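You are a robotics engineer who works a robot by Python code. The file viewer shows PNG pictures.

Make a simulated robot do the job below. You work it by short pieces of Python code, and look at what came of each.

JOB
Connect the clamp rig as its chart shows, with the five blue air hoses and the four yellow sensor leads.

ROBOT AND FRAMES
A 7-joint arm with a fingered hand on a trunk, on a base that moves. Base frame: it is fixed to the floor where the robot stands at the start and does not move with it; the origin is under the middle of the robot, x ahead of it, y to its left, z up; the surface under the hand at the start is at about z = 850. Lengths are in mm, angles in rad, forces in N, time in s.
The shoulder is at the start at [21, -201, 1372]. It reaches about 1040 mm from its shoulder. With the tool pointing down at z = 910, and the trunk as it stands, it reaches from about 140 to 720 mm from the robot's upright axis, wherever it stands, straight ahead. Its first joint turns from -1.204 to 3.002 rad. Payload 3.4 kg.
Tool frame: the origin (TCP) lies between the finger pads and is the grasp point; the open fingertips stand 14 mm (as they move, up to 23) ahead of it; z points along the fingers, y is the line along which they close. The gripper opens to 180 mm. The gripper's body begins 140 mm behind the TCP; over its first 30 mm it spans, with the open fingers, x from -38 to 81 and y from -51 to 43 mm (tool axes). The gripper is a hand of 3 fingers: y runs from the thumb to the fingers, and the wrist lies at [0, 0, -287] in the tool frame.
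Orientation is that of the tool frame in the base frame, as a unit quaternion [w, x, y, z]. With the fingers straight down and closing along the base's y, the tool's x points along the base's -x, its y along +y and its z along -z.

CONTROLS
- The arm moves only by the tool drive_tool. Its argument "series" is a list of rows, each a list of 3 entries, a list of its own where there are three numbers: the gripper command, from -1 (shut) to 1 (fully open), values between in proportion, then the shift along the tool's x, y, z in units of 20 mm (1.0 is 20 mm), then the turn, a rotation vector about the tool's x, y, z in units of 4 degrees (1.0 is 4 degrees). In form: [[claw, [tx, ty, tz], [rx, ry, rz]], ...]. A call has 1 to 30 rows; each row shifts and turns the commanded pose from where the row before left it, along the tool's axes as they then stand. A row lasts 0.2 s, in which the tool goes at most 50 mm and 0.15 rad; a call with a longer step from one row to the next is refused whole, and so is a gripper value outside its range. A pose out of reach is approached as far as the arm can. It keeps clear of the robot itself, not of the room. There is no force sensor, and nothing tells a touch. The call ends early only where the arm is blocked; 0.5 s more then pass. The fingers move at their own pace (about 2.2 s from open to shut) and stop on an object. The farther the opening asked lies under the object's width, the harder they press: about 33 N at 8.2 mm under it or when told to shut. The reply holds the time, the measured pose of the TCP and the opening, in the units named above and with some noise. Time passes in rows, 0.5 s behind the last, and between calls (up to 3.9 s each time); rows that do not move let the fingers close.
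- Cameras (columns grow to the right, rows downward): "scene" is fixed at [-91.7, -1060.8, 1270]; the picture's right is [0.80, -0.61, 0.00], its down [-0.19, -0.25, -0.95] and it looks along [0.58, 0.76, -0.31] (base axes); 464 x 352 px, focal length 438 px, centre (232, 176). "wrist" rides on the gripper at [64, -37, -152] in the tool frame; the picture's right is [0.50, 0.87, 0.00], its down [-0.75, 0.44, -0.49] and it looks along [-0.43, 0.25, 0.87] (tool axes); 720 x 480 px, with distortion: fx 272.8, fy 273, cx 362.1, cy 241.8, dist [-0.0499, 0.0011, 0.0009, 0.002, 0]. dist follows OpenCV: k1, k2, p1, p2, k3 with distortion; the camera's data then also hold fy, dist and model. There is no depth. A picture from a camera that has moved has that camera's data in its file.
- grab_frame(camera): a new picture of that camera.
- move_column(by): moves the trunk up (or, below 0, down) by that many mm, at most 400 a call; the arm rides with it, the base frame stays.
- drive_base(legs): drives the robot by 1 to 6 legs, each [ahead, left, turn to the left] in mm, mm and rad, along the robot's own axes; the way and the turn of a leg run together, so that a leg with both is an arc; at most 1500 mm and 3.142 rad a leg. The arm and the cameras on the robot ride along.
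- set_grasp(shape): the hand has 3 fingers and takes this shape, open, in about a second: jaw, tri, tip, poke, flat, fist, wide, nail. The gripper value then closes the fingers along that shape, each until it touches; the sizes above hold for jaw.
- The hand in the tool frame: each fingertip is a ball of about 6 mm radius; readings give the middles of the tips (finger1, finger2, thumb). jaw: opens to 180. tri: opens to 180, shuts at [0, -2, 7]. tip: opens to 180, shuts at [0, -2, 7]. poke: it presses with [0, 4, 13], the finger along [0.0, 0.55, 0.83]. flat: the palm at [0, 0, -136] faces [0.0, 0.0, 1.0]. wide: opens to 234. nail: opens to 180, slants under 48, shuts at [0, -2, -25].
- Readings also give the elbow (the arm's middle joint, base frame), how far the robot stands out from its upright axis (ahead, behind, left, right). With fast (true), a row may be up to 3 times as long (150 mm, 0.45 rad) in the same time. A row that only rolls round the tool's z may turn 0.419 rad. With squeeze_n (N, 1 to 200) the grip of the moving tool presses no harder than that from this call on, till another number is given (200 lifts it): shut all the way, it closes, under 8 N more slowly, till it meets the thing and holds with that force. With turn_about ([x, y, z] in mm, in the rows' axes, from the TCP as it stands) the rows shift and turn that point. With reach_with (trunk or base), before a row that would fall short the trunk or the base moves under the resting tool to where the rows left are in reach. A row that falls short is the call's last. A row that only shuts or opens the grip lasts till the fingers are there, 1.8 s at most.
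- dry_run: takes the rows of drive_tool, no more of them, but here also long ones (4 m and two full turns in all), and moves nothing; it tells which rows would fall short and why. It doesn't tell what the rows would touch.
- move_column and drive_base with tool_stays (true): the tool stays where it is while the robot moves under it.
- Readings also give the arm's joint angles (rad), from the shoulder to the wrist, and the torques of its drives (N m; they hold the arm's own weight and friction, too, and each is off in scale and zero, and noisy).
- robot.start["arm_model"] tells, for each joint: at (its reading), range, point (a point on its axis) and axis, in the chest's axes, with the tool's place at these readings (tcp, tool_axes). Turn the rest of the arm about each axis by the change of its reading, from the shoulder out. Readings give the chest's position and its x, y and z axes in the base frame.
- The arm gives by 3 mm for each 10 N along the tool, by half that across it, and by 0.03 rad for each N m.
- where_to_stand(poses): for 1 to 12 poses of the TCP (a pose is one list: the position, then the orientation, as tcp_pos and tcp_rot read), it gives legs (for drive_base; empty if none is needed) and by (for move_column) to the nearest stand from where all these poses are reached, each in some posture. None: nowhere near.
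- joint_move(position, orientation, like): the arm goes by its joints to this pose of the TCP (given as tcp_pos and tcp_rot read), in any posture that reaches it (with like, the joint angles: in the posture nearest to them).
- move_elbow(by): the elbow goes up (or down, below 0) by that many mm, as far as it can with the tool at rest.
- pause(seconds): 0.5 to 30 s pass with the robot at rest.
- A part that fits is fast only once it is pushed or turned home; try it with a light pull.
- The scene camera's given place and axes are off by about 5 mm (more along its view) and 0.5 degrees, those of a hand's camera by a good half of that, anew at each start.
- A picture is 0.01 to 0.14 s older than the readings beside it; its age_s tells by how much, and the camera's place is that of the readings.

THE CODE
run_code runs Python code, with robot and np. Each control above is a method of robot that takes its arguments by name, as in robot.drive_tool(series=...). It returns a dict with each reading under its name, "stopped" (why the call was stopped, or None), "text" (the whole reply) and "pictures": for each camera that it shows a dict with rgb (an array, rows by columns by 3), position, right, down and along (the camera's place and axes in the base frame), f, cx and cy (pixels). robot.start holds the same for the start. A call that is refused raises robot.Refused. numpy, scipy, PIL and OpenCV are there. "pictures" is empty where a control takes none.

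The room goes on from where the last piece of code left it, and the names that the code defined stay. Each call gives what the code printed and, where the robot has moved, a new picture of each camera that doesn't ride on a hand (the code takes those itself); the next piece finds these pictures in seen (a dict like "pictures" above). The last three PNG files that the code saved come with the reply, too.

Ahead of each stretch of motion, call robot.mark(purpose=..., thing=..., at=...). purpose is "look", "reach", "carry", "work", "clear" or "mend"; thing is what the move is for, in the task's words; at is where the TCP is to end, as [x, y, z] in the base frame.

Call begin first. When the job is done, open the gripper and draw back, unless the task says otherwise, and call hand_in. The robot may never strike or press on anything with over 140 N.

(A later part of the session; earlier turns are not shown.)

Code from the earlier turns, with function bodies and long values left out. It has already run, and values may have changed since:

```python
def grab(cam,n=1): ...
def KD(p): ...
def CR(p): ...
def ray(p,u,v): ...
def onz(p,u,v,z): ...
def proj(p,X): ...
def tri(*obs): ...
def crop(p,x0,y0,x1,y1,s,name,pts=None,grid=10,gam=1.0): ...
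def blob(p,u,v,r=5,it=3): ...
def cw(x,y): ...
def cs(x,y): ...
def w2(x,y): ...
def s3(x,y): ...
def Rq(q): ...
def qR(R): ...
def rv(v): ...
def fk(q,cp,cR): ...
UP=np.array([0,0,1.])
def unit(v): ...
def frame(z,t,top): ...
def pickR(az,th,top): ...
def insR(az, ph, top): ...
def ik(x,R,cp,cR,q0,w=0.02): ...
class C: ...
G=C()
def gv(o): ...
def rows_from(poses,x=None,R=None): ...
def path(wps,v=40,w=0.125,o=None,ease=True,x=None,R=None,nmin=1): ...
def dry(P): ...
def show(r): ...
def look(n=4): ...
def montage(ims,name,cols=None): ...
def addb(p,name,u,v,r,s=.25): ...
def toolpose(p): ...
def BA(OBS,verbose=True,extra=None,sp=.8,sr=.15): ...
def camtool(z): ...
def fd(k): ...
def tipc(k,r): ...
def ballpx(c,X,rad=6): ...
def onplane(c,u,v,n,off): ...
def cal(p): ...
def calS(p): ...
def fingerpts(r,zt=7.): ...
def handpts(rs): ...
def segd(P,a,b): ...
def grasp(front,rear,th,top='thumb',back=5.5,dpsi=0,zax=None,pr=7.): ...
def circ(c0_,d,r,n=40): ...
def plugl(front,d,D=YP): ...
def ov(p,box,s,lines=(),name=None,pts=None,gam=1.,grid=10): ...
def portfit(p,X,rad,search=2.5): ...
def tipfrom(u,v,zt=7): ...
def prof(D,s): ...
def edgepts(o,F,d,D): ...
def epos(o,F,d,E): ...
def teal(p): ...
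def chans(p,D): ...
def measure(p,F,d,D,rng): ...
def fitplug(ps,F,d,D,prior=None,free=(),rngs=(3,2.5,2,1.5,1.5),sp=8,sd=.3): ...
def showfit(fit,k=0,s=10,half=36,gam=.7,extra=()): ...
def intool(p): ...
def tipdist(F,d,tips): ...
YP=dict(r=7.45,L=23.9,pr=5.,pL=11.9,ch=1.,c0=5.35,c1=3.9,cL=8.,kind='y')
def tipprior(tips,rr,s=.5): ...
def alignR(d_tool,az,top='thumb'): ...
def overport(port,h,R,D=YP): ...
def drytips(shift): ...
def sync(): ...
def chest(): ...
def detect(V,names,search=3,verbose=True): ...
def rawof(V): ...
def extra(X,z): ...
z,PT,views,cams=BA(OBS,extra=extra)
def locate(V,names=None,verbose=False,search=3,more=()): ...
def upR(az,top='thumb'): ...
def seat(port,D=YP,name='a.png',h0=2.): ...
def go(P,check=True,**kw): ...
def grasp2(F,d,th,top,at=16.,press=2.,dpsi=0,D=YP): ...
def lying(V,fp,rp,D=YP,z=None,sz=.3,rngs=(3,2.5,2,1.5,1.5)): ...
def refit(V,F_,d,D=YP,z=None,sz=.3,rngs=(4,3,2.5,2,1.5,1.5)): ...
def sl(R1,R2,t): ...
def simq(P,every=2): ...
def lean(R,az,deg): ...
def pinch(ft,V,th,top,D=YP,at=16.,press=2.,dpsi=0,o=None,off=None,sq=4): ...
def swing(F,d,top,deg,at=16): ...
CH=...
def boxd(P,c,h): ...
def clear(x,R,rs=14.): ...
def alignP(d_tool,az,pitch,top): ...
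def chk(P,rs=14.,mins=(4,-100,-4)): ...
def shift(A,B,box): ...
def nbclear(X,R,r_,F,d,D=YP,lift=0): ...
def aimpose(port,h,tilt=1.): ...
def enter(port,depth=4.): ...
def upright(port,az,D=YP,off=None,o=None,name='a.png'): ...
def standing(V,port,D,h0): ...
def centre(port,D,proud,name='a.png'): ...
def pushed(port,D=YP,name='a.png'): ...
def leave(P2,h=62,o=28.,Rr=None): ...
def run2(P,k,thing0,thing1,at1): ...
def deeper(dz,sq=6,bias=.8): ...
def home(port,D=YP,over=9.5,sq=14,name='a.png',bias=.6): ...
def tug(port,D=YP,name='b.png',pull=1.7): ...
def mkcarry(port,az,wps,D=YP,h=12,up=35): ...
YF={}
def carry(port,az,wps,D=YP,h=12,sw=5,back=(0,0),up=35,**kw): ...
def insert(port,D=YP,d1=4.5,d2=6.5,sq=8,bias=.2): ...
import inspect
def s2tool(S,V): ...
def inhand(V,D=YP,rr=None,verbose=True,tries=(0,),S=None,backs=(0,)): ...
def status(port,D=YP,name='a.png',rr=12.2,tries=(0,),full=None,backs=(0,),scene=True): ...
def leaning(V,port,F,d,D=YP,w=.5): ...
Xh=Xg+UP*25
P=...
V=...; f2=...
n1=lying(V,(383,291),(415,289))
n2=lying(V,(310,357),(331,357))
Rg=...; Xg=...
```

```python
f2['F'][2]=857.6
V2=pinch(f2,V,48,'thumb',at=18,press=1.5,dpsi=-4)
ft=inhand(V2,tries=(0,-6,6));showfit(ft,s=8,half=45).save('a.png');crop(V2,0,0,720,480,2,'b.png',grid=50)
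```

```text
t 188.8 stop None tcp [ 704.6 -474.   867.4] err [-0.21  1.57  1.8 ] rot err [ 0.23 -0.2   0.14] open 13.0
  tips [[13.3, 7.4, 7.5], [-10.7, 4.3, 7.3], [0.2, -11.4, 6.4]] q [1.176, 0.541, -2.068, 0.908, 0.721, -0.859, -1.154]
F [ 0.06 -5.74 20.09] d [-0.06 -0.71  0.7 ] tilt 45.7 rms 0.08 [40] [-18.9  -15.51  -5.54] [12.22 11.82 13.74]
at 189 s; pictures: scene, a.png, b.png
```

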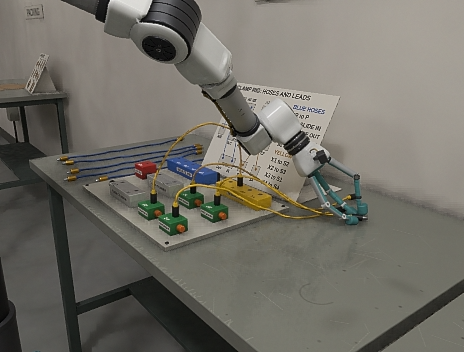

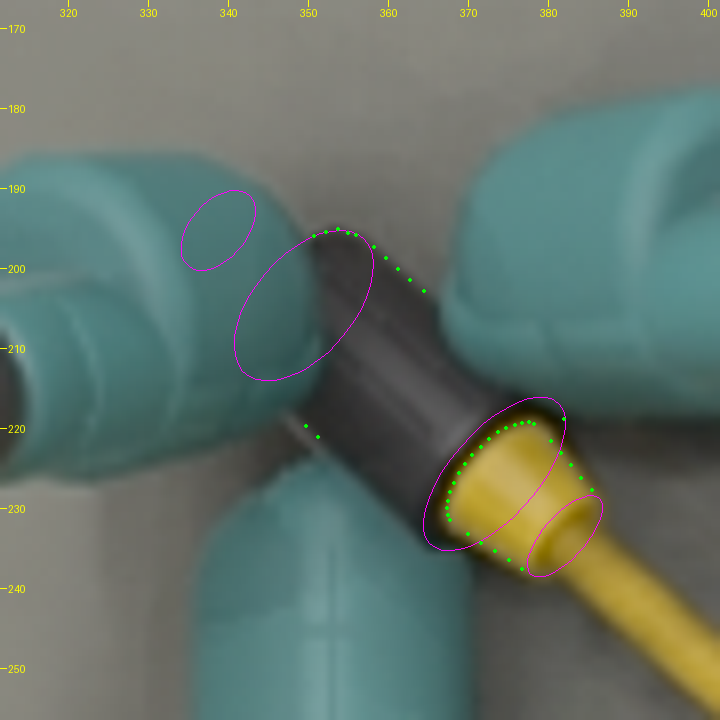

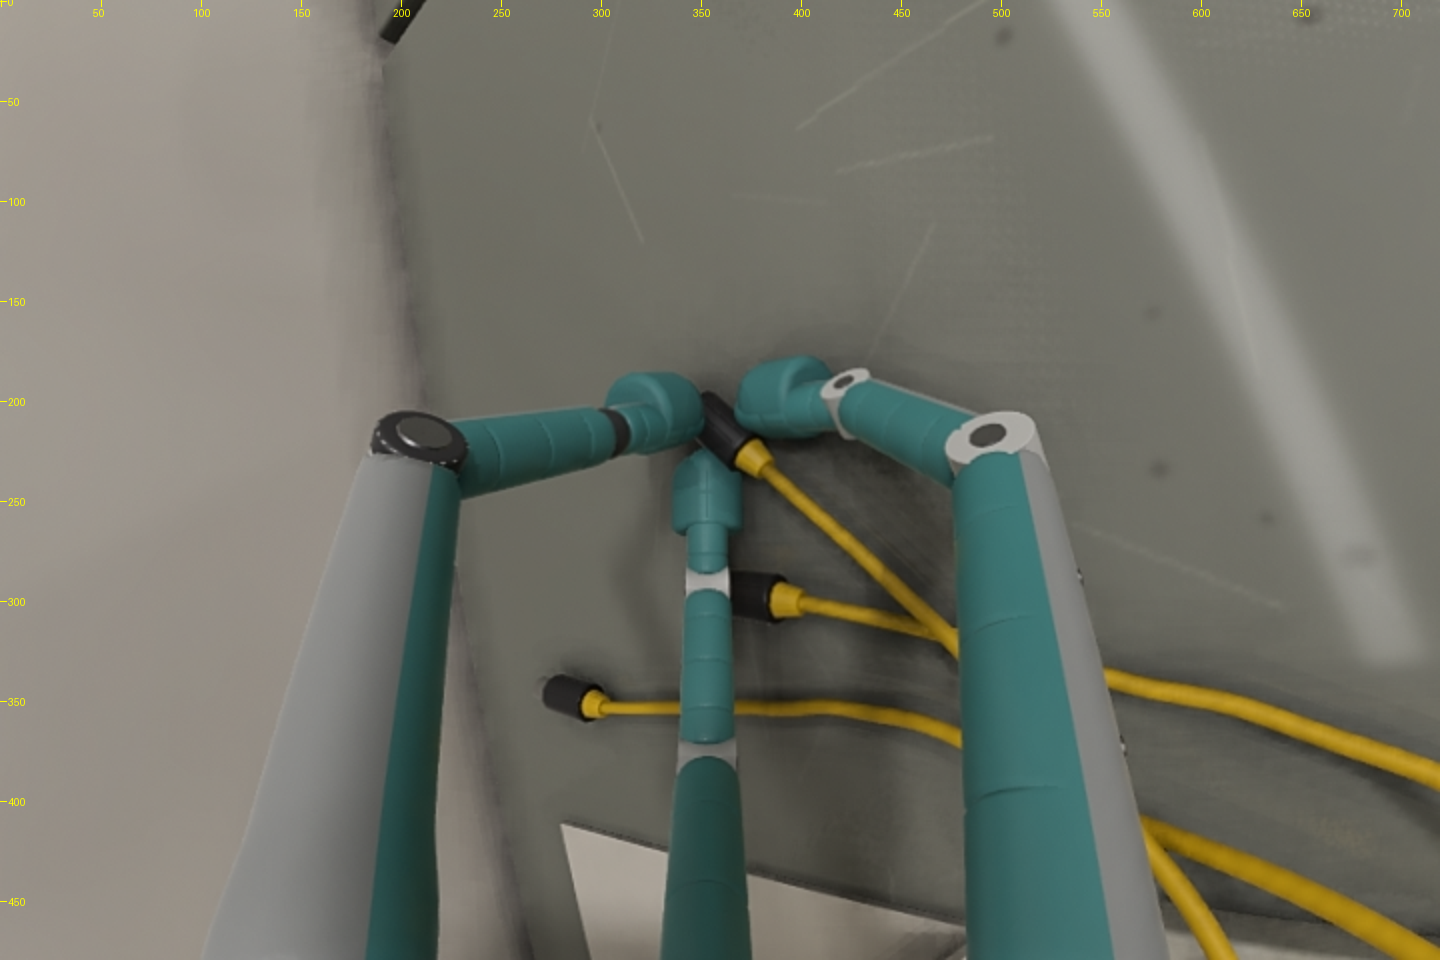

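```python
G.F,G.d=ft['F'],ft['d']
r=carry('X3',268,[((665,-432,935),.22),((600,-335,975),.7)],back=(-.5,.5),h=10)
```

```text
rows 18 min clearance chart/rig/table [38.35 16.11  2.82] [ 3 17  0]
every row is in reach
t 193.0 stop None tcp [ 563.5 -265.9  934.5] err [-0.71  1.18  0.59] rot err [0.2  0.23 0.07] open 12.1
  tips [[13.3, 7.4, 7.5], [-10.6, 3.7, 6.4], [-0.1, -8.0, 6.0]] q [1.152, 0.759, -1.449, 0.981, 2.157, -1.234, -1.578]
locate ['X4', 'CI', 'CO'] rms px 0.05 tool-cmd [-0.46  1.08  1.59] [ 0.21  0.12 -0.2 ]
F [ 0.16 -3.6  23.3 ] d [-0.   -0.62  0.78] tilt 38.4 rms 0.27 [46, 60] [-19.25 -17.75 -10.82] [13.15 11.82 14.2 ]
pin-port [-1.14  3.95 10.69] (wrist only [-1.33  3.07 10.96] ) dir [-0.05  0.04 -1.  ]
at 193 s; pictures: scene, a.png, b.png
```

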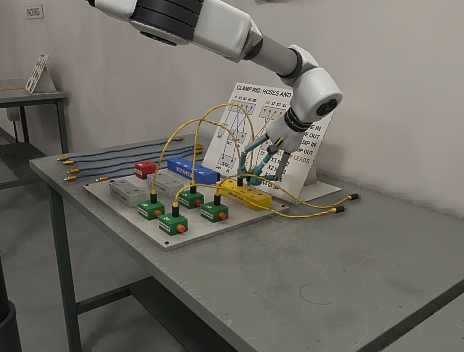

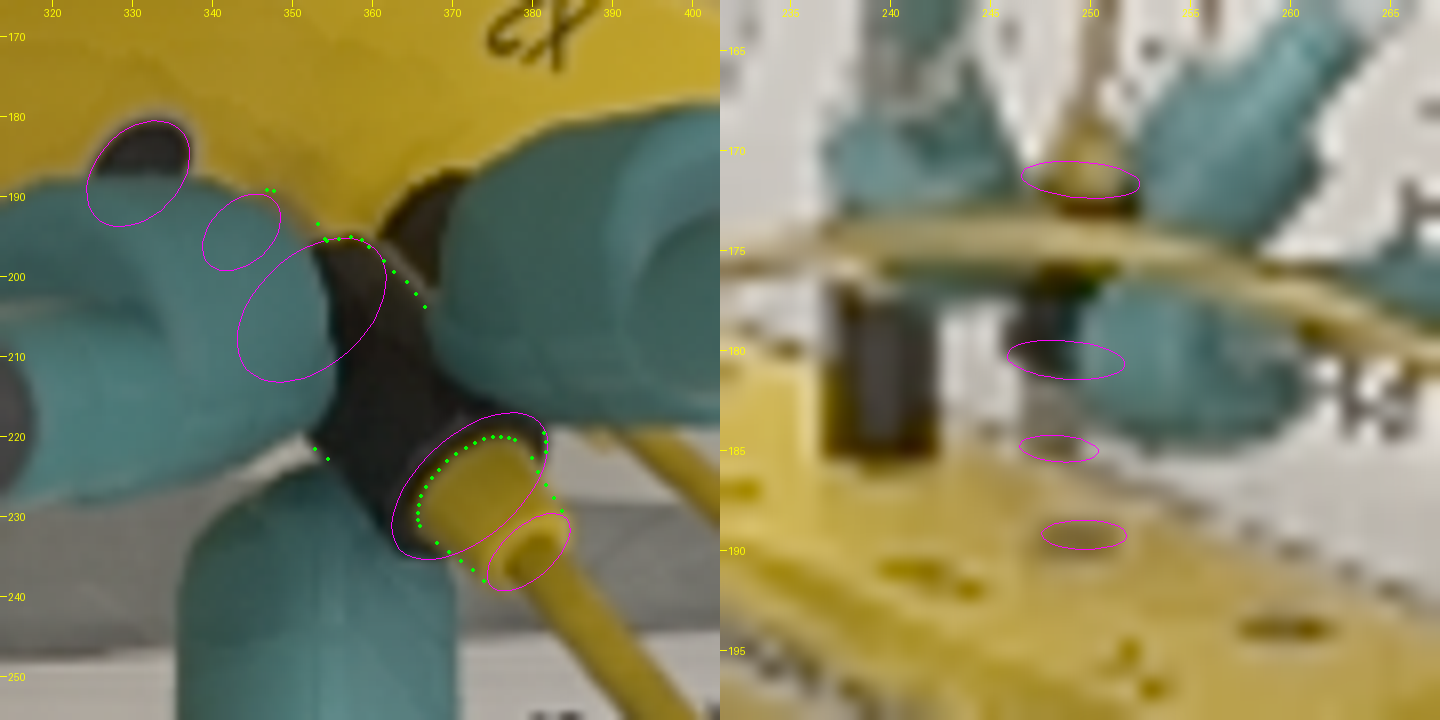

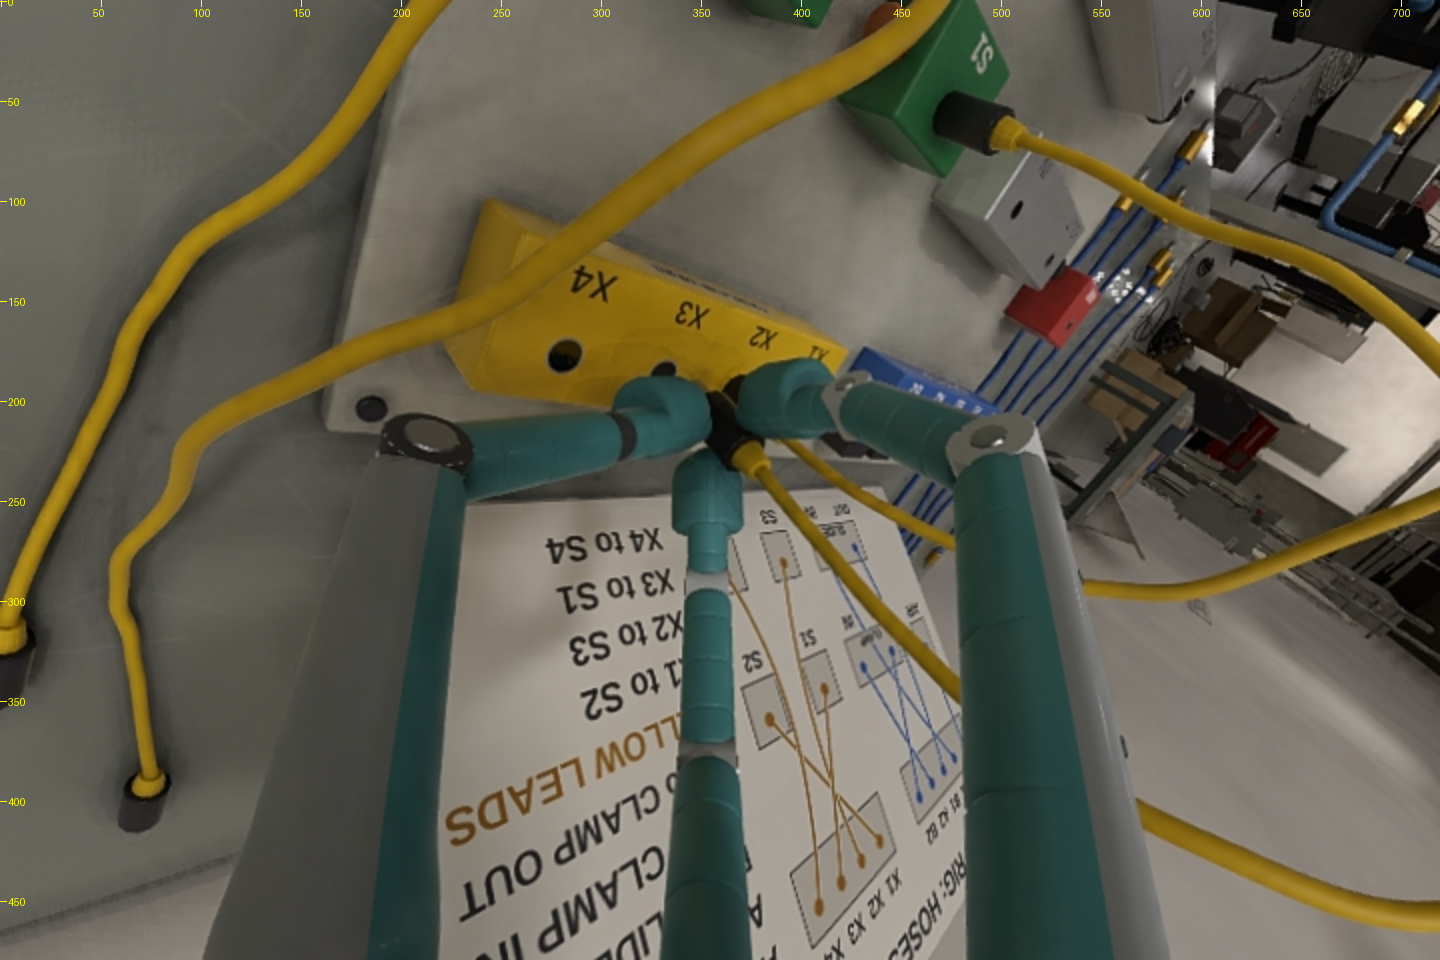

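```python
def near(port,D=YP,h=2.8,**kw):
    X,R=aimpose(port,0);h0=(G.pin-PT[port])[2]
    robot.mark(purpose='work',thing=G.thing+' into '+port,at=(X-UP*12).tolist())
    go([(X+UP*(h+(h0-h)*.55),R,0.),(X+UP*(h+(h0-h)*.15),R,0.),(X+UP*h,R,0.)])
    return status(port,D,**kw)
def dip(port,D=YP,depth=4.5,**kw):
    X,R=aimpose(port,0,tilt=.5);h0=(G.pin-PT[port])[2]
    go([(X+UP*h0*.7,R,0.),(X+UP*.5,R,0.),(X-UP*depth*.45,R,0.),(X-UP*depth,R,0.)])
    return status(port,D,backs=(0,3),**kw)
G.pin=(G.pin+G.ft['pin1'])/2
near('X3');
```

```text
t 194.2 stop None tcp [ 562.9 -268.2  927.2] err [-0.95  1.09  0.77] rot err [ 0.21 -0.08  0.07] open 11.6
  tips [[13.7, 7.7, 7.0], [-11.0, 3.8, 6.9], [-0.1, -8.0, 6.0]] q [1.145, 0.803, -1.47, 1.087, 2.108, -1.145, -1.552]
locate ['X4', 'CI', 'CO'] rms px 0.13 tool-cmd [-0.33  1.22  1.38] [ 0.23 -0.06 -0.03]
F [ 0.93 -3.14 23.  ] d [ 0.02 -0.62  0.78] tilt 38.6 rms 0.37 [53, 53] [-18.99 -17.17 -10.28] [13.27 12.45 14.43]
pin-port [-0.76  0.72  2.97] (wrist only [-1.    0.17  3.44] ) dir [-0.02 -0.   -1.  ]
at 194 s; pictures: scene, a.png
```

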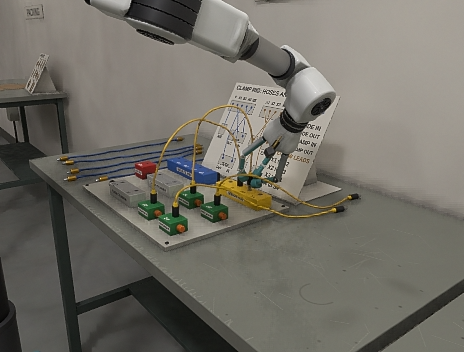

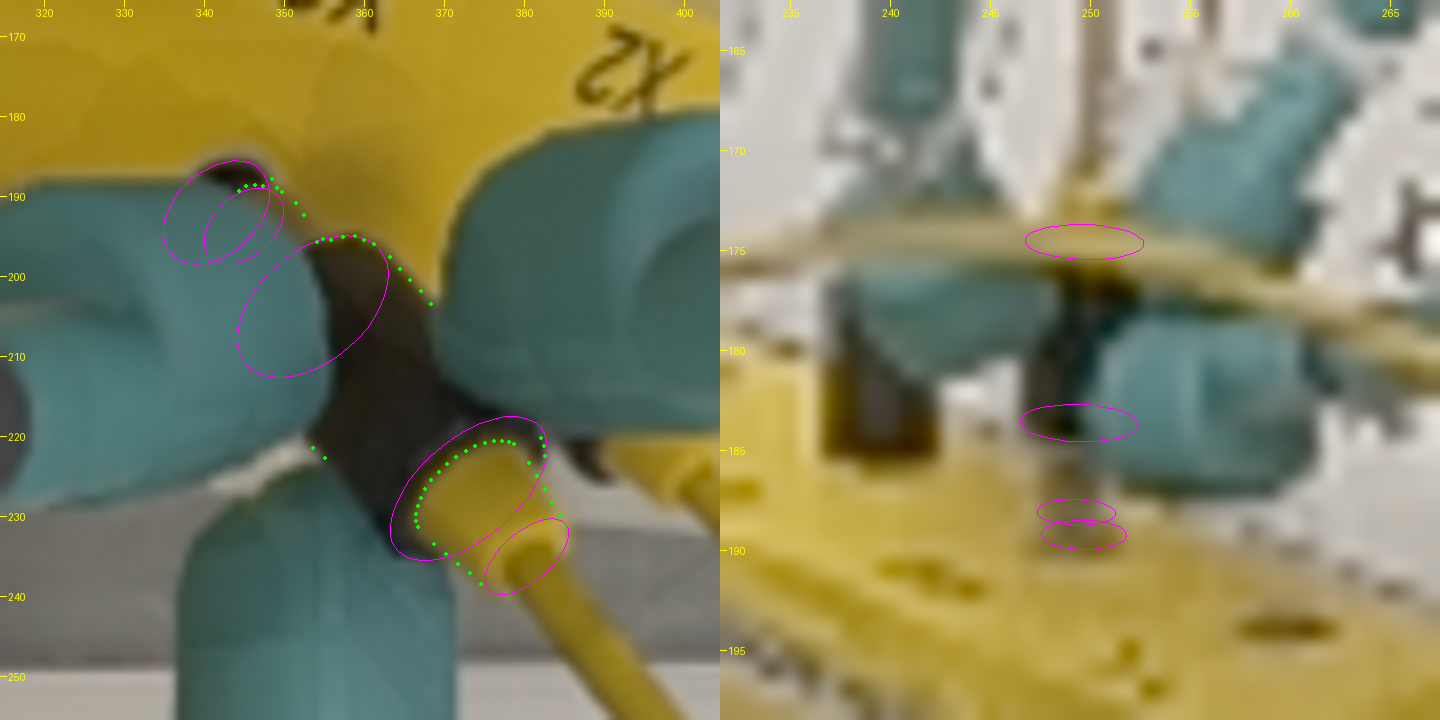

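```python
G.pin=(G.pin+G.ft['pin1'])/2
dip('X3');
```

```text
t 195.5 stop None tcp [ 563.9 -269.3  920.2] err [-0.49  0.47  1.48] rot err [-0.01  0.27  0.11] open 13.5
  tips [[12.9, 6.7, 6.7], [-10.3, 2.9, 6.5], [0.2, -6.9, 5.7]] q [1.134, 0.792, -1.463, 1.063, 2.105, -1.141, -1.569]
locate ['X4', 'CO'] rms px 0.03 tool-cmd [ 0.04 -0.47  2.74] [-0.14  0.11 -0.09]
F [ 1.24 -1.33 22.93] d [ 0.03 -0.53  0.84] tilt 32.4 rms 0.26 [50, 67] [-17.61 -16.51 -11.6 ] [12.4  12.17 13.94]
pin-port [-0.07  1.04 -2.21] (wrist only [-0.05  1.07 -2.27] ) dir [-0.03  0.1  -0.99]
at 196 s; pictures: scene, a.png
```

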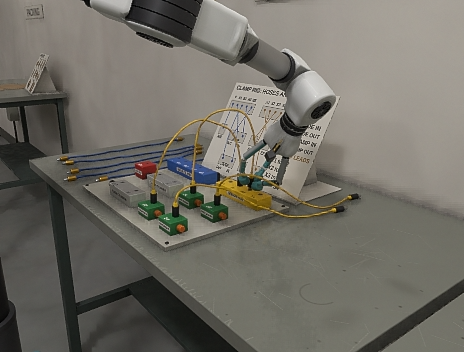

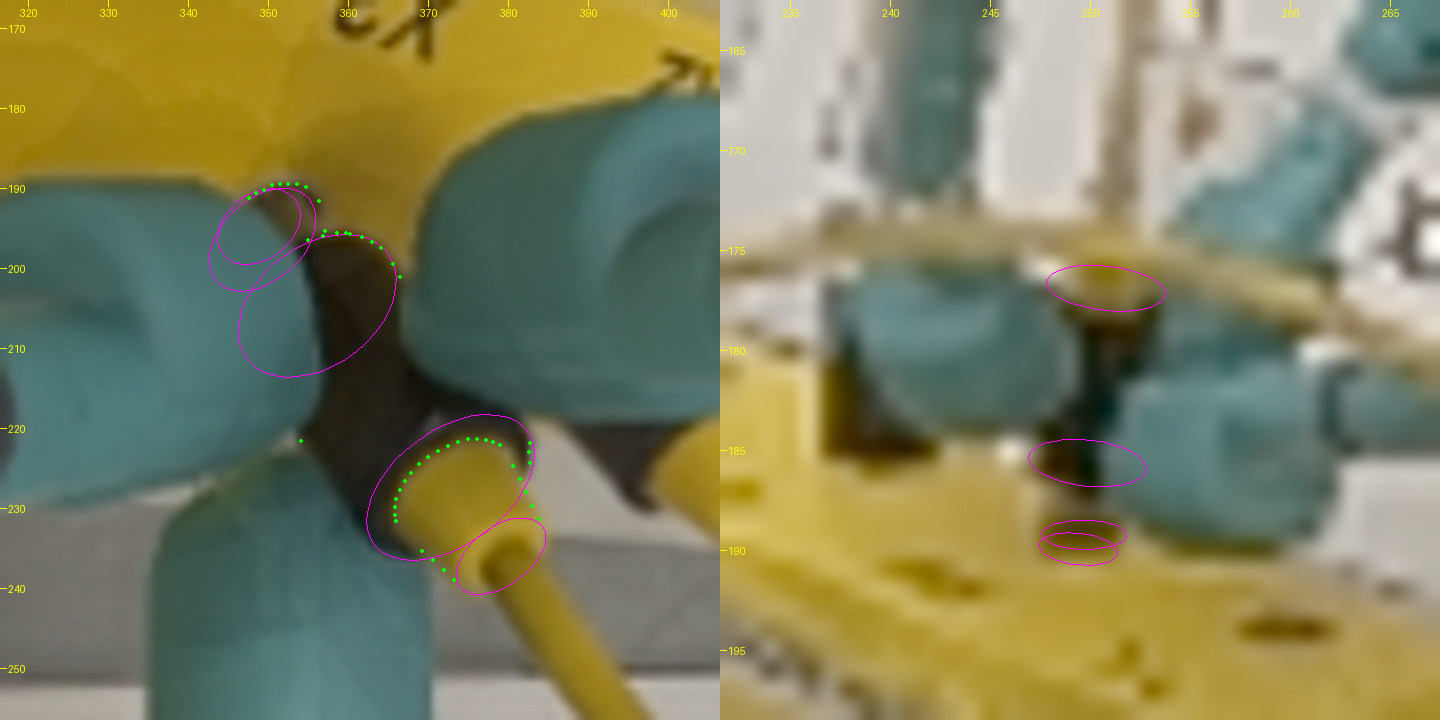

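```python
def deeper2(port,dz=6.,sq=8,D=YP,tilt=1.,**kw):
    h0=(G.pin-PT[port])[2];X,R=aimpose(port,h0,tilt)
    go([((G.x+X)/2,sl(G.R,R,.6),0.),(X-UP*dz*.15,R,0.),(X-UP*dz*.5,R,0.),(X-UP*dz*.85,R,0.),(X-UP*dz,R,0.)],squeeze_n=sq)
    return status(port,D,backs=(0,3),**kw)
deeper2('X3',5.5);
```

```text
t 197.4 stop None tcp [ 563.7 -268.9  916.8] err [ 0.05 -1.24  2.27] rot err [ 0.14 -0.    0.2 ] open 11.8
  tips [[11.6, 3.3, 5.8], [-9.1, 2.1, 5.7], [-0.8, -2.7, 4.3]] q [1.176, 0.827, -1.555, 1.203, 2.009, -1.037, -1.452]
locate ['X4', 'SI', 'CI', 'CO'] rms px 0.07 tool-cmd [-0.03 -0.62  2.86] [ 0.03 -0.15 -0.15]
F [ 0.67  0.28 21.29] d [-0.  -0.6  0.8] tilt 36.6 rms 0.45 [39, 49] [-14.28 -13.56 -11.85] [12.84 12.57 12.63]
pin-port [ 1.01 -0.45 -5.25] (wrist only [ 0.59 -1.5  -5.78] ) dir [ 0.04 -0.07 -1.  ]
at 197 s; pictures: scene, a.png
```

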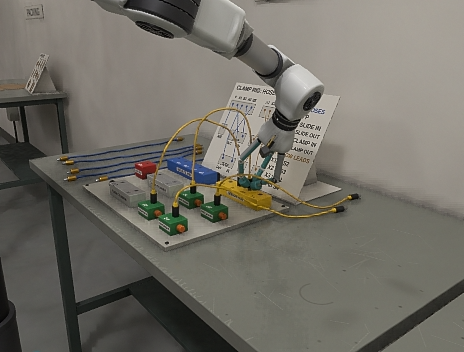

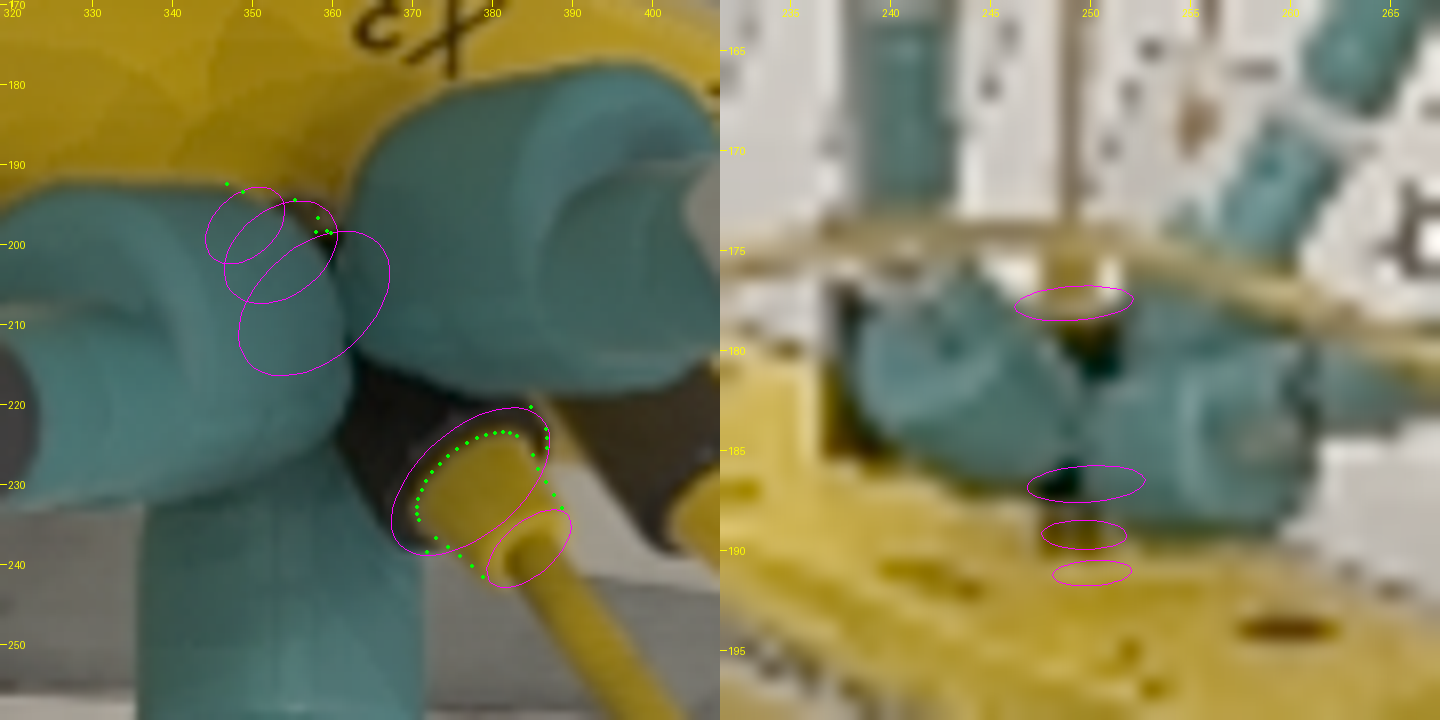

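```python
upright('X3',268,off=np.array([0,.6,1.]));
```

```text
rows 7 min clearance chart/rig/table [73.07 -3.47 43.03] [6 0 0]
every row is in reach
t 199.5 stop None tcp [ 562.1 -256.4  922.6] err [-0.93  1.18 -0.03] rot err [0.12 0.11 0.05] open 27.9
  tips [[16.9, 9.3, 7.1], [-17.3, 9.7, 7.0], [-0.7, -19.7, 7.0]] q [1.405, 0.698, -1.894, 1.494, 1.464, -1.136, -0.698]
locate ['X1', 'CI', 'CO', 'A2', 'B1'] rms px 0.09 tool-cmd [-0.23  0.86  0.91] [ 0.19  0.01 -0.09]
front-port [-0.06  0.71  7.07] [ 0.03 -0.05 -1.  ] [0.27 0.19 0.82 0.01 0.01] 0.38 [86] tcp-port [-0.23  0.26 30.55]
at 199 s; pictures: scene, a.png
```

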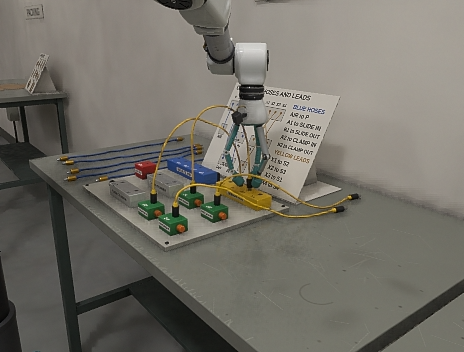

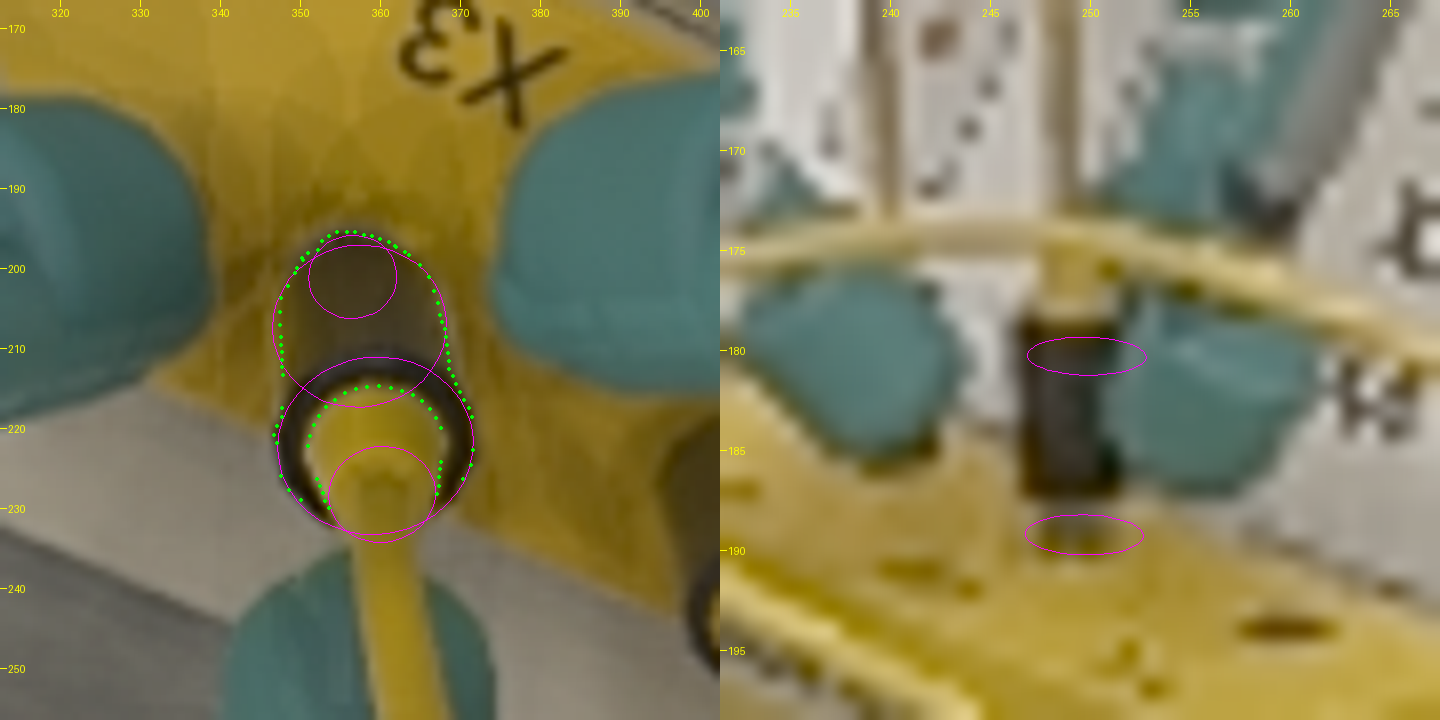

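```python
def home(port,D=YP,over=9.5,sq=14,name='a.png',bias=.6,shift=(0,0)):
    x,R=G.V['tool'];th=R@fd('thumb');tipc_=x+R@[0,0,7]
    dR=rv(np.cross(R[:,2],-UP));X1=G.x+np.r_[(PT[port]-tipc_)[:2],0]+th*bias;R1=dR@G.R;G.off=x-G.x
    G.h1=(x-PT[port])[2];n=G.proud+over;s=np.r_[shift,0]
    go([(X1,R1,G.o),(X1,R1,0.)]+[(X1-UP*n*t+s*t*t,R1,0.) for t in(.15,.4,.65,.87,1)],squeeze_n=sq)
    return pushed(port,D,name)
G.proud=7.
home('X3',shift=(-1,0));
```

```text
t 202.2 stop None tcp [ 563.8 -258.4  915.4] err [1.56 0.07 9.27] rot err [ 0.41 -0.11  0.17] open 14.0
  tips [[11.4, 4.6, 6.1], [-9.9, 5.0, 6.9], [-0.2, -9.0, 5.4]] q [1.386, 0.689, -1.89, 1.47, 1.456, -1.122, -0.707]
locate ['X4', 'X1', 'CI', 'B2', 'A2', 'B1'] rms px 0.14 tool-cmd [1.72 0.69 9.12] [ 0.28 -0.32 -0.05]
tcp-port [ 0.93 -0.79 22.26] hand sank 8.3 (was proud 7.0), force about 27 N | fit [-0.17  0.41  2.75] [ 0.04 -0.02 -1.  ]
at 202 s; pictures: scene, a.png
```

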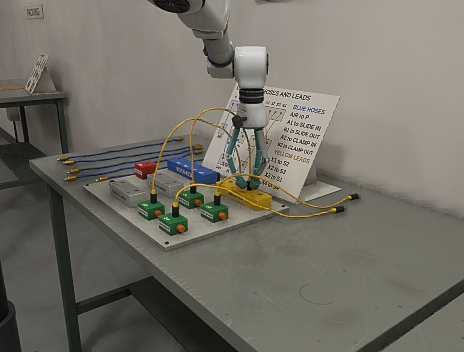

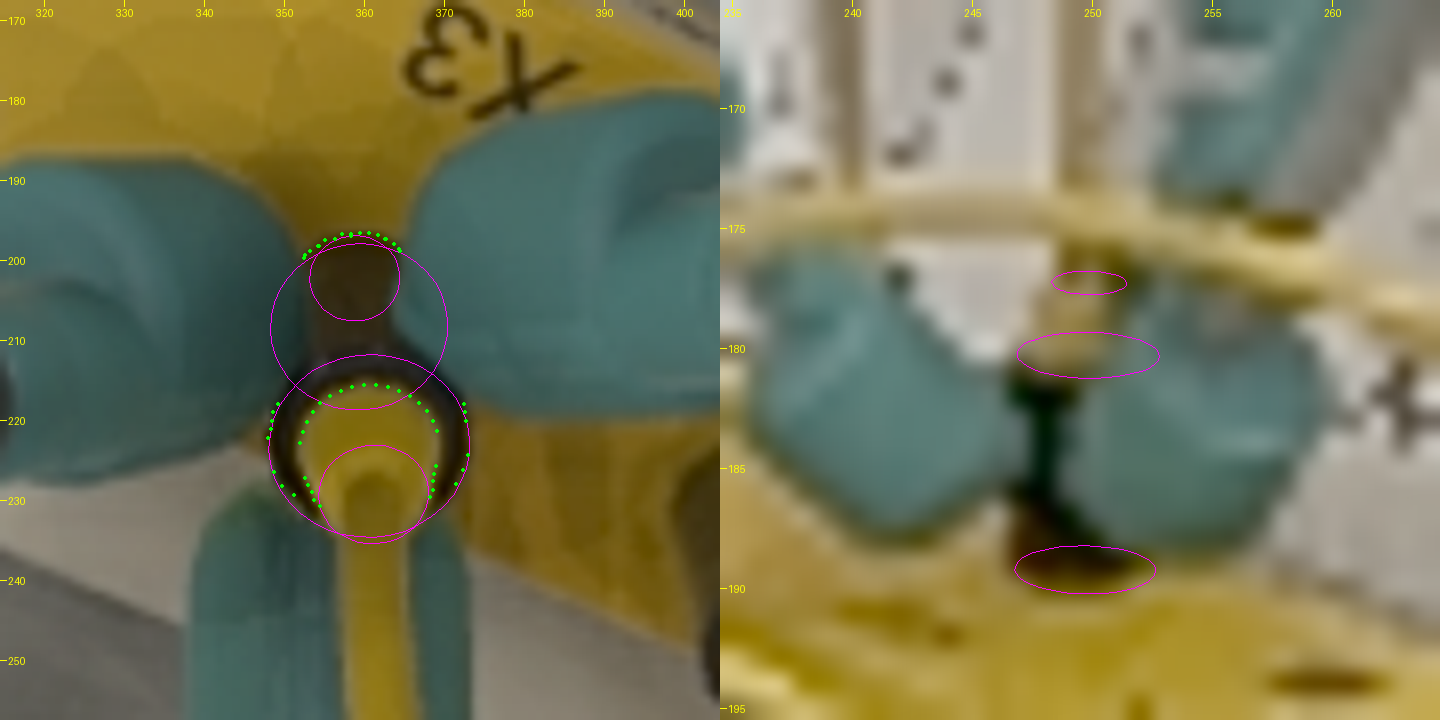

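```python
def tug(port,D=YP,name='b.png',pull=1.7,shift=(0,0)):
    h=(G.V['tool'][0]-PT[port])[2];f=(G.V['tool'][0]-G.x-G.off)[2]
    n=f+f*.2+pull+.3
    go([(G.x+(UP*n+np.r_[shift,0])*t,G.R,0.) for t in(.5,.85,1)]);V=pushed(port,D,name);print('rose by %.1f under the pull'%((V['tool'][0]-PT[port])[2]-h))
tug('X3',shift=(1,.5))
```

```text
t 203.1 stop None tcp [ 564.7 -258.5  916.9] err [ 1.46 -0.53 -1.07] rot err [0.19 0.12 0.05] open 13.7
  tips [[10.5, 6.2, 5.6], [-10.6, 4.6, 6.8], [-0.2, -9.0, 5.4]] q [1.391, 0.695, -1.888, 1.484, 1.456, -1.133, -0.7]
locate ['X4', 'X1', 'CI', 'B2', 'A2', 'B1'] rms px 0.15 tool-cmd [ 0.35 -0.02 -1.22] [ 0.26  0.04 -0.02]
tcp-port [ 0.56 -1.01 23.77] hand sank 6.8 (was proud 7.0), force about -7 N | fit [-0.24  0.37  2.56] [ 0.04 -0.02 -1.  ]
rose by 1.5 under the pull
at 203 s; pictures: scene, b.png
```

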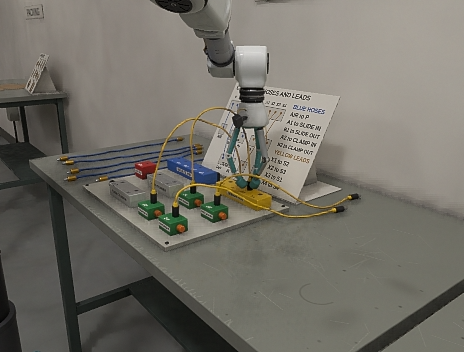

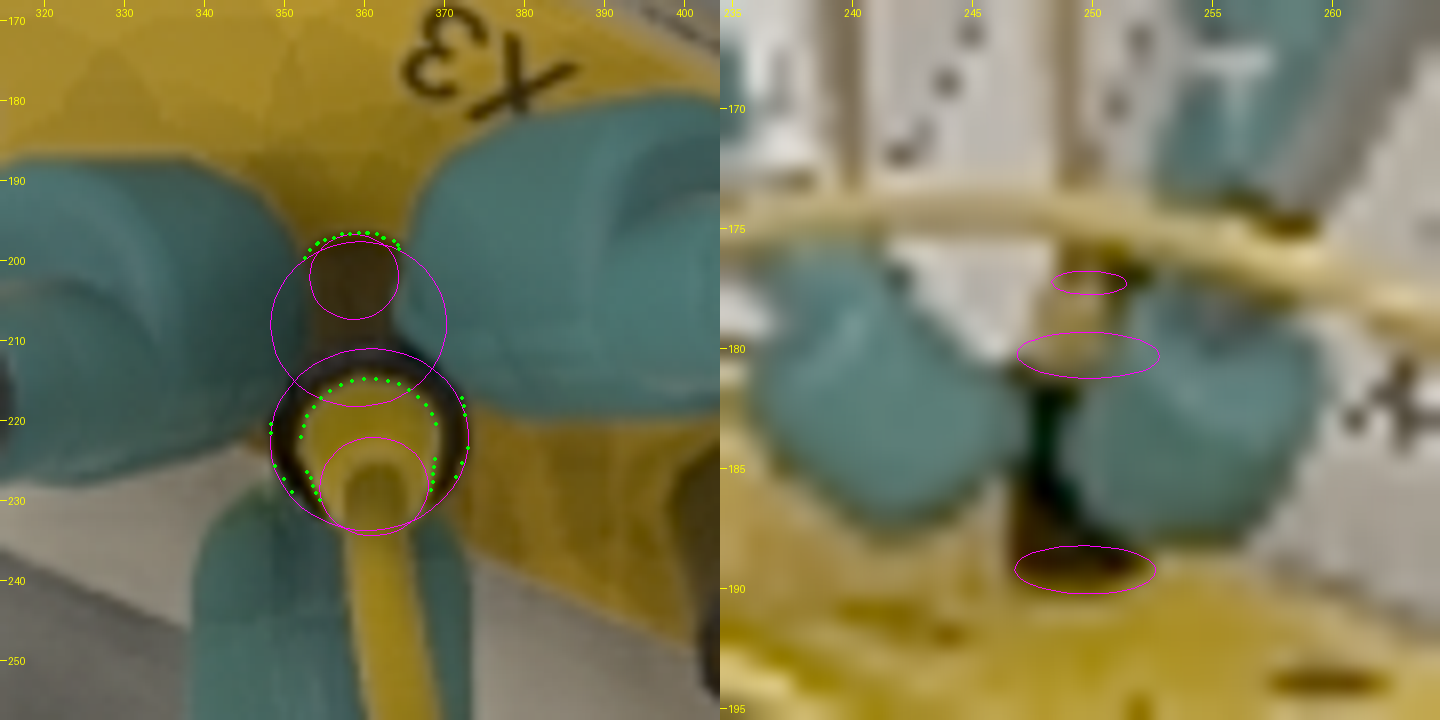

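```python
YF['Y2']=dict(F=n2['F'],d=n2['d'])
print(CH)
S=calS(grab('scene',16));f=refit(S,YF['Y2']['F'],YF['Y2']['d'],rngs=(2,1.5,1.5));f=refit(S,YF['Y1']['F'],YF['Y1']['d'],rngs=(2,1.5,1.5))
cp,cR=chest()
for top in ('thumb','f1'):
  for th in (44,48):
    for dp in (0,8,15,22):
        Xg,Rg=grasp2(YF['Y2']['F'],YF['Y2']['d'],th,top,18,1.5,dp)
        q,e,ea,Pp=ik(Xg,Rg,cp,cR,np.array([1.18,.5,-2,.9,.7,-.9,-1 if top=='thumb' else 1]),w=.3)
        print(top,th,dp,np.round(clear(Xg,Rg,20),1),nbclear(Xg,Rg,20,YF['Y1']['F'],YF['Y1']['d']),q,round(e,1))
crop(S,120,80,400,250,5,'a.png',grid=10)
```

```text
{'br': array([ 650.13, -335.03,  858.68]), 'tr': array([ 802.09, -325.74, 1115.84]), 'foot': array([ 837.81, -327.71,  856.16]), 'bl': array([629.41,  79.12, 858.68])}
F [ 819.33 -390.06  857.68] az -6.8 dz -0.06 sd [0.95 0.66 0.3  0.02 0.01] rms 0.23 [96]
F [ 721.56 -424.36  857.68] az -10.8 dz -0.02 sd [0.85 0.62 0.3  0.03 0.01] rms 0.18 [91]
thumb 44 0 [-2.5 50.9 -2.8] [21.55 17.11 37.16 38.85] [ 1.12  0.42 -2.24  0.53  0.59 -0.1  -1.48] 0.2
thumb 44 8 [11.1 53.7 -2.8] [26.45 20.83 43.6  45.14] [ 1.11  0.41 -2.36  0.42  0.67  0.1  -1.54] 0.4
thumb 44 15 [21.7 59.3 -2.8] [32.71 26.23 51.16 52.59] [ 1.11  0.39 -2.55  0.37  0.91  0.26 -1.68] 4.6
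thumb 44 22 [31.  67.3 -2.8] [40.25 32.84 59.49 60.95] [ 1.1   0.41 -2.55  0.35  0.87  0.37 -1.73] 13.4
thumb 48 0 [-4.1 63.3 -2.7] [25.89 20.73 42.69 44.39] [ 1.17  0.38 -2.26  0.56  1.21 -0.18 -2.05] 0.7
thumb 48 8 [ 9.  65.6 -2.7] [30.78 24.6  48.81 50.37] [ 1.08  0.39 -1.71  0.47  1.46 -0.29 -2.9 ] 1.9
thumb 48 15 [20.7 70.2 -2.7] [36.81 29.78 55.94 57.4 ] [ 1.11  0.4  -2.55  0.3   0.54  0.32 -1.32] 11.1
thumb 48 22 [30.6 77.1 -2.7] [43.94 36.09 64.15 65.51] [ 1.11  0.41 -2.55  0.3   0.61  0.39 -1.48] 18.3
f1 44 0 [-8.3 50.9 -2.8] [21.55 17.11 37.16 38.85] [ 0.93  0.41 -1.36  0.54  0.65 -0.33  1.87] 0.1
f1 44 8 [ 0.7 53.7 -2.8] [26.45 20.83 43.6  45.14] [ 0.99  0.44 -1.49  0.55  1.09 -0.25  1.46] 0.0
f1 44 15 [ 7.4 59.3 -2.8] [32.71 26.23 51.16 52.59] [ 1.01  0.38 -1.23  0.39  1.55 -0.35  0.68] 2.5
f1 44 22 [15.  67.3 -2.8] [40.25 32.84 59.49 60.95] [ 1.    0.38 -0.99  0.36  1.58 -0.46  0.34] 11.3
f1 48 0 [-14.3  63.3  -2.7] [25.89 20.73 42.69 44.39] [ 1.02  0.37 -1.52  0.48  0.98 -0.36  1.69] 0.0
f1 48 8 [-5.4 65.6 -2.7] [30.78 24.6  48.81 50.37] [ 1.05  0.36 -1.5   0.4   1.4  -0.34  1.15] 0.9
f1 48 15 [ 1.3 70.2 -2.7] [36.81 29.78 55.94 57.4 ] [ 1.05  0.36 -1.31  0.37  1.55 -0.41  0.74] 6.8
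f1 48 22 [ 8.8 77.1 -2.7] [43.94 36.09 64.15 65.51] [ 1.03  0.38 -1.12  0.36  1.57 -0.5   0.46] 14.7
at 203 s; pictures: a.png
```

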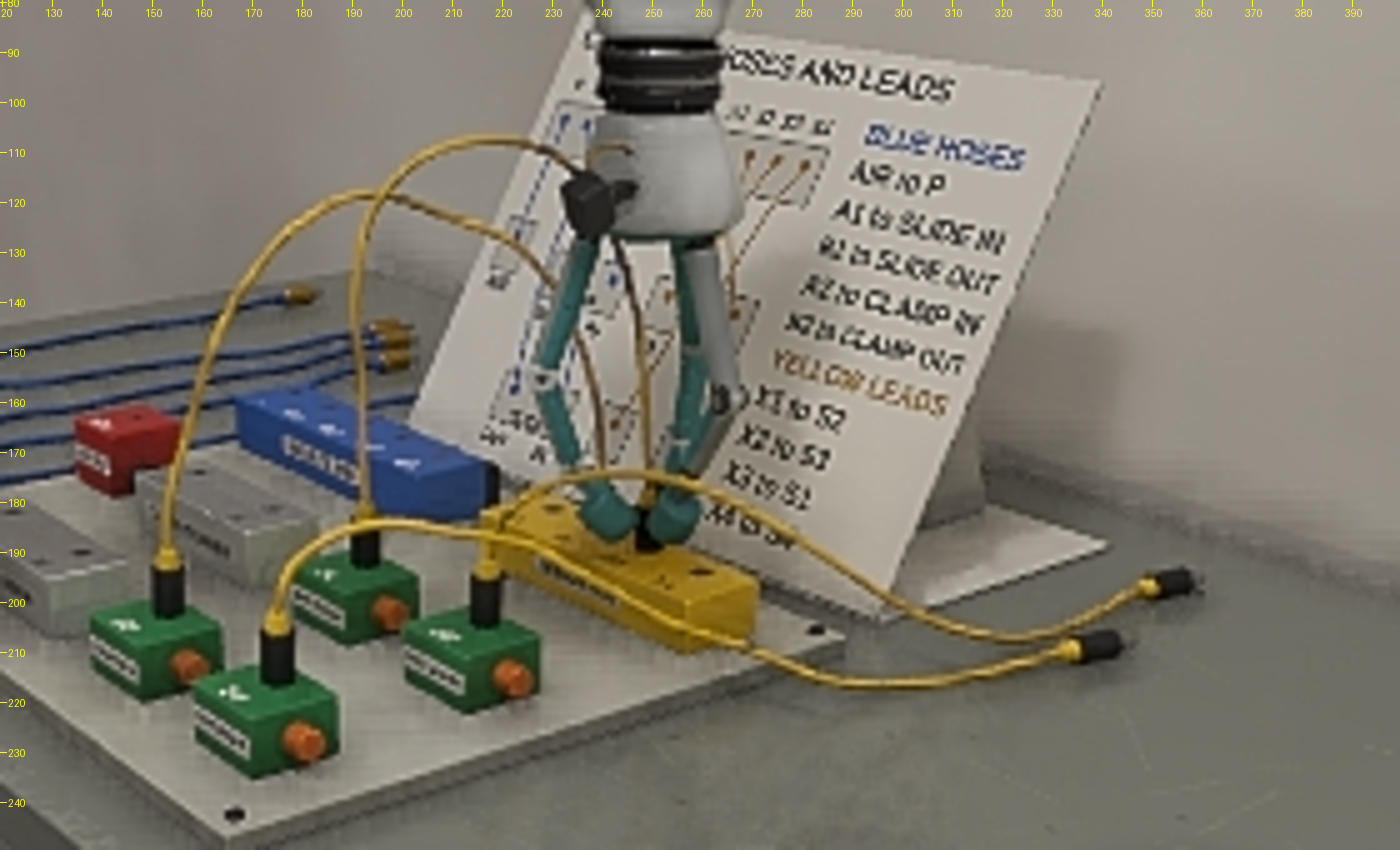

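```python
def simq2(P,cp,q=None,every=3,pr=True):
    cR=chest()[1];q=np.array(G.last['joint angles']) if q is None else q;Q=[]
    for i,(x,R,o) in enumerate(P):
        q,e,ea,Pp=ik(x,R,cp,cR,q,w=.3);Q.append(np.r_[q,e])
        if pr and(i%every==0 or i==len(P)-1):print(i,q,round(e,1),round(ea,1),Pp[3].round(),Pp[5].round())
    return np.array(Q)
Xg,Rg=grasp2(YF['Y2']['F'],YF['Y2']['d'],44,'thumb',18,1.5,11);Xh=Xg+UP*25
Fh=np.array([0,-3.6,23.]);dh=unit([0,-.62,.78])
Ri=alignR(dh,65,'thumb');Xi=PT['X1']+UP*10-Ri@(Fh+dh*12);Ru=upR(65,'thumb')
W=[(G.x+UP*170,G.R),(np.array([620,-370,1100.]),sl(G.R,Rg,.3)),(np.array([760,-420,990.]),sl(G.R,Rg,.8)),(Xh,Rg),(Xg,Rg),(Xg+[-20,-20,40],Rg),(np.array([690,-410,1000.]),sl(Rg,Ri,.3)),(np.array([625,-290,1100.]),sl(Rg,Ri,.6)),(np.array([590,-180,1050.]),sl(Rg,Ri,.9)),(Xi,Ri),(PT['X1']+UP*30,Ru)]
P=path(W,v=42,w=.135,o=28)
cp0=chest()[0]
for d in ([57,0,0],[0,0,-110],[57,0,-60]):
    print(d);simq2(P,cp0+d,every=5)
```

```text
[57, 0, 0]
0 [ 1.42  0.85 -1.9   1.76  1.38 -1.16 -0.57] 0.0 0.0 [ 299. -468. 1377.] [ 563. -257. 1230.]
5 [ 1.63  0.93 -1.79  1.91  1.51 -1.41 -0.61] 0.0 0.0 [ 280. -490. 1437.] [ 558. -255. 1378.]
10 [ 1.62  1.06 -1.84  1.86  1.22 -1.28 -1.21] 0.0 0.0 [ 241. -520. 1431.] [ 554. -336. 1372.]
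15 [ 1.45  1.02 -1.89  1.64  0.89 -0.87 -1.63] 0.0 0.0 [ 249. -512. 1392.] [ 572. -378. 1279.]
20 [ 1.11  0.79 -1.83  1.12  0.49 -0.3  -1.85] 0.0 0.0 [ 284. -452. 1292.] [ 599. -394. 1116.]
25 [ 1.42  0.95 -2.1   1.44  0.89 -0.43 -2.3 ] 0.0 0.0 [ 267. -496. 1375.] [ 574. -418. 1188.]
30 [ 1.75  0.93 -2.09  1.72  1.37 -1.11 -2.84] 0.0 0.0 [ 277. -491. 1459.] [ 589. -332. 1343.]
35 [ 1.73  0.48 -2.03  1.58  1.62 -1.55 -2.97] 0.0 0.0 [ 378. -353. 1470.] [ 633. -116. 1349.]
40 [ 1.48  0.19 -2.15  1.38  1.57 -1.6  -2.98] 22.2 5.9 [ 406. -245. 1376.] [ 600.   -4. 1177.]
45 [ 1.71  0.4  -2.4   1.72  1.57 -0.95 -2.98] 8.3 3.0 [ 389. -330. 1455.] [ 562. -120. 1206.]
47 [ 1.8   0.45 -2.55  1.8   1.54 -0.68 -2.98] 6.1 2.4 [ 377. -352. 1482.] [ 546. -170. 1209.]
[0, 0, -110]
0 [ 1.58  0.79 -1.82  1.64  1.56 -1.33 -0.68] 0.0 0.0 [ 262. -451. 1315.] [ 563. -257. 1230.]
5 [ 1.8   0.82 -1.74  1.68  1.69 -1.55 -0.74] 0.0 0.0 [ 250. -458. 1377.] [ 558. -255. 1378.]
10 [ 1.8   0.93 -1.8   1.64  1.41 -1.41 -1.36] 0.0 0.0 [ 219. -489. 1369.] [ 554. -336. 1372.]
15 [ 1.63  0.93 -1.84  1.5   1.14 -0.99 -1.84] 0.0 0.0 [ 224. -489. 1325.] [ 572. -378. 1279.]
20 [ 1.35  0.77 -1.88  1.15  0.95 -0.42 -2.22] 0.0 0.0 [ 258. -444. 1245.] [ 599. -394. 1116.]
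25 [ 1.54  0.91 -1.94  1.37  1.24 -0.64 -2.66] 0.0 0.0 [ 229. -484. 1298.] [ 574. -418. 1188.]
30 [ 1.91  0.81 -2.07  1.53  1.57 -1.22 -2.98] 3.3 1.1 [ 244. -458. 1400.] [ 583. -327. 1341.]
35 [ 1.74  0.47 -1.79  1.48  1.57 -1.79 -2.98] 21.0 5.2 [ 323. -345. 1373.] [ 600. -104. 1345.]
40 [ 1.59  0.24 -1.99  1.41  1.57 -1.77 -2.98] 40.9 10.1 [ 350. -260. 1311.] [ 572.    1. 1176.]
45 [ 1.77  0.49 -2.17  1.74  1.57 -1.21 -2.98] 23.7 8.1 [ 319. -355. 1372.] [ 531. -107. 1202.]
47 [ 1.9   0.54 -2.35  1.84  1.57 -0.92 -2.98] 21.1 7.9 [ 300. -377. 1406.] [ 512. -154. 1203.]
[57, 0, -60]
0 [ 1.52  0.89 -1.86  1.83  1.44 -1.26 -0.57] 0.0 0.0 [ 292. -479. 1345.] [ 563. -257. 1230.]
5 [ 1.73  0.94 -1.75  1.92  1.6  -1.49 -0.62] 0.0 0.0 [ 276. -491. 1403.] [ 558. -255. 1378.]
10 [ 1.73  1.07 -1.81  1.87  1.31 -1.37 -1.24] 0.0 0.0 [ 237. -522. 1394.] [ 554. -336. 1372.]
15 [ 1.55  1.06 -1.87  1.7   0.98 -0.96 -1.69] 0.0 0.0 [ 242. -519. 1356.] [ 572. -378. 1279.]
20 [ 1.23  0.88 -1.86  1.29  0.6  -0.4  -1.93] 0.0 0.0 [ 277. -475. 1271.] [ 599. -394. 1116.]
25 [ 1.48  1.02 -2.01  1.55  0.99 -0.56 -2.43] 0.0 0.0 [ 250. -512. 1335.] [ 574. -418. 1188.]
30 [ 1.79  0.97 -1.97  1.75  1.41 -1.25 -2.89] 0.0 0.0 [ 267. -499. 1409.] [ 589. -332. 1343.]
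35 [ 1.74  0.53 -1.87  1.6   1.61 -1.71 -2.98] 0.2 0.1 [ 371. -366. 1416.] [ 633. -116. 1349.]
40 [ 1.52  0.25 -2.02  1.46  1.57 -1.74 -2.98] 20.6 5.2 [ 405. -266. 1335.] [ 606.   -3. 1175.]
45 [ 1.76  0.49 -2.28  1.81  1.57 -1.1  -2.98] 9.8 3.5 [ 375. -359. 1414.] [ 560. -118. 1206.]
47 [ 1.9   0.52 -2.49  1.9   1.57 -0.78 -2.98] 8.5 3.3 [ 360. -373. 1455.] [ 541. -167. 1208.]
at 203 s; pictures: none, as the robot has not moved
```

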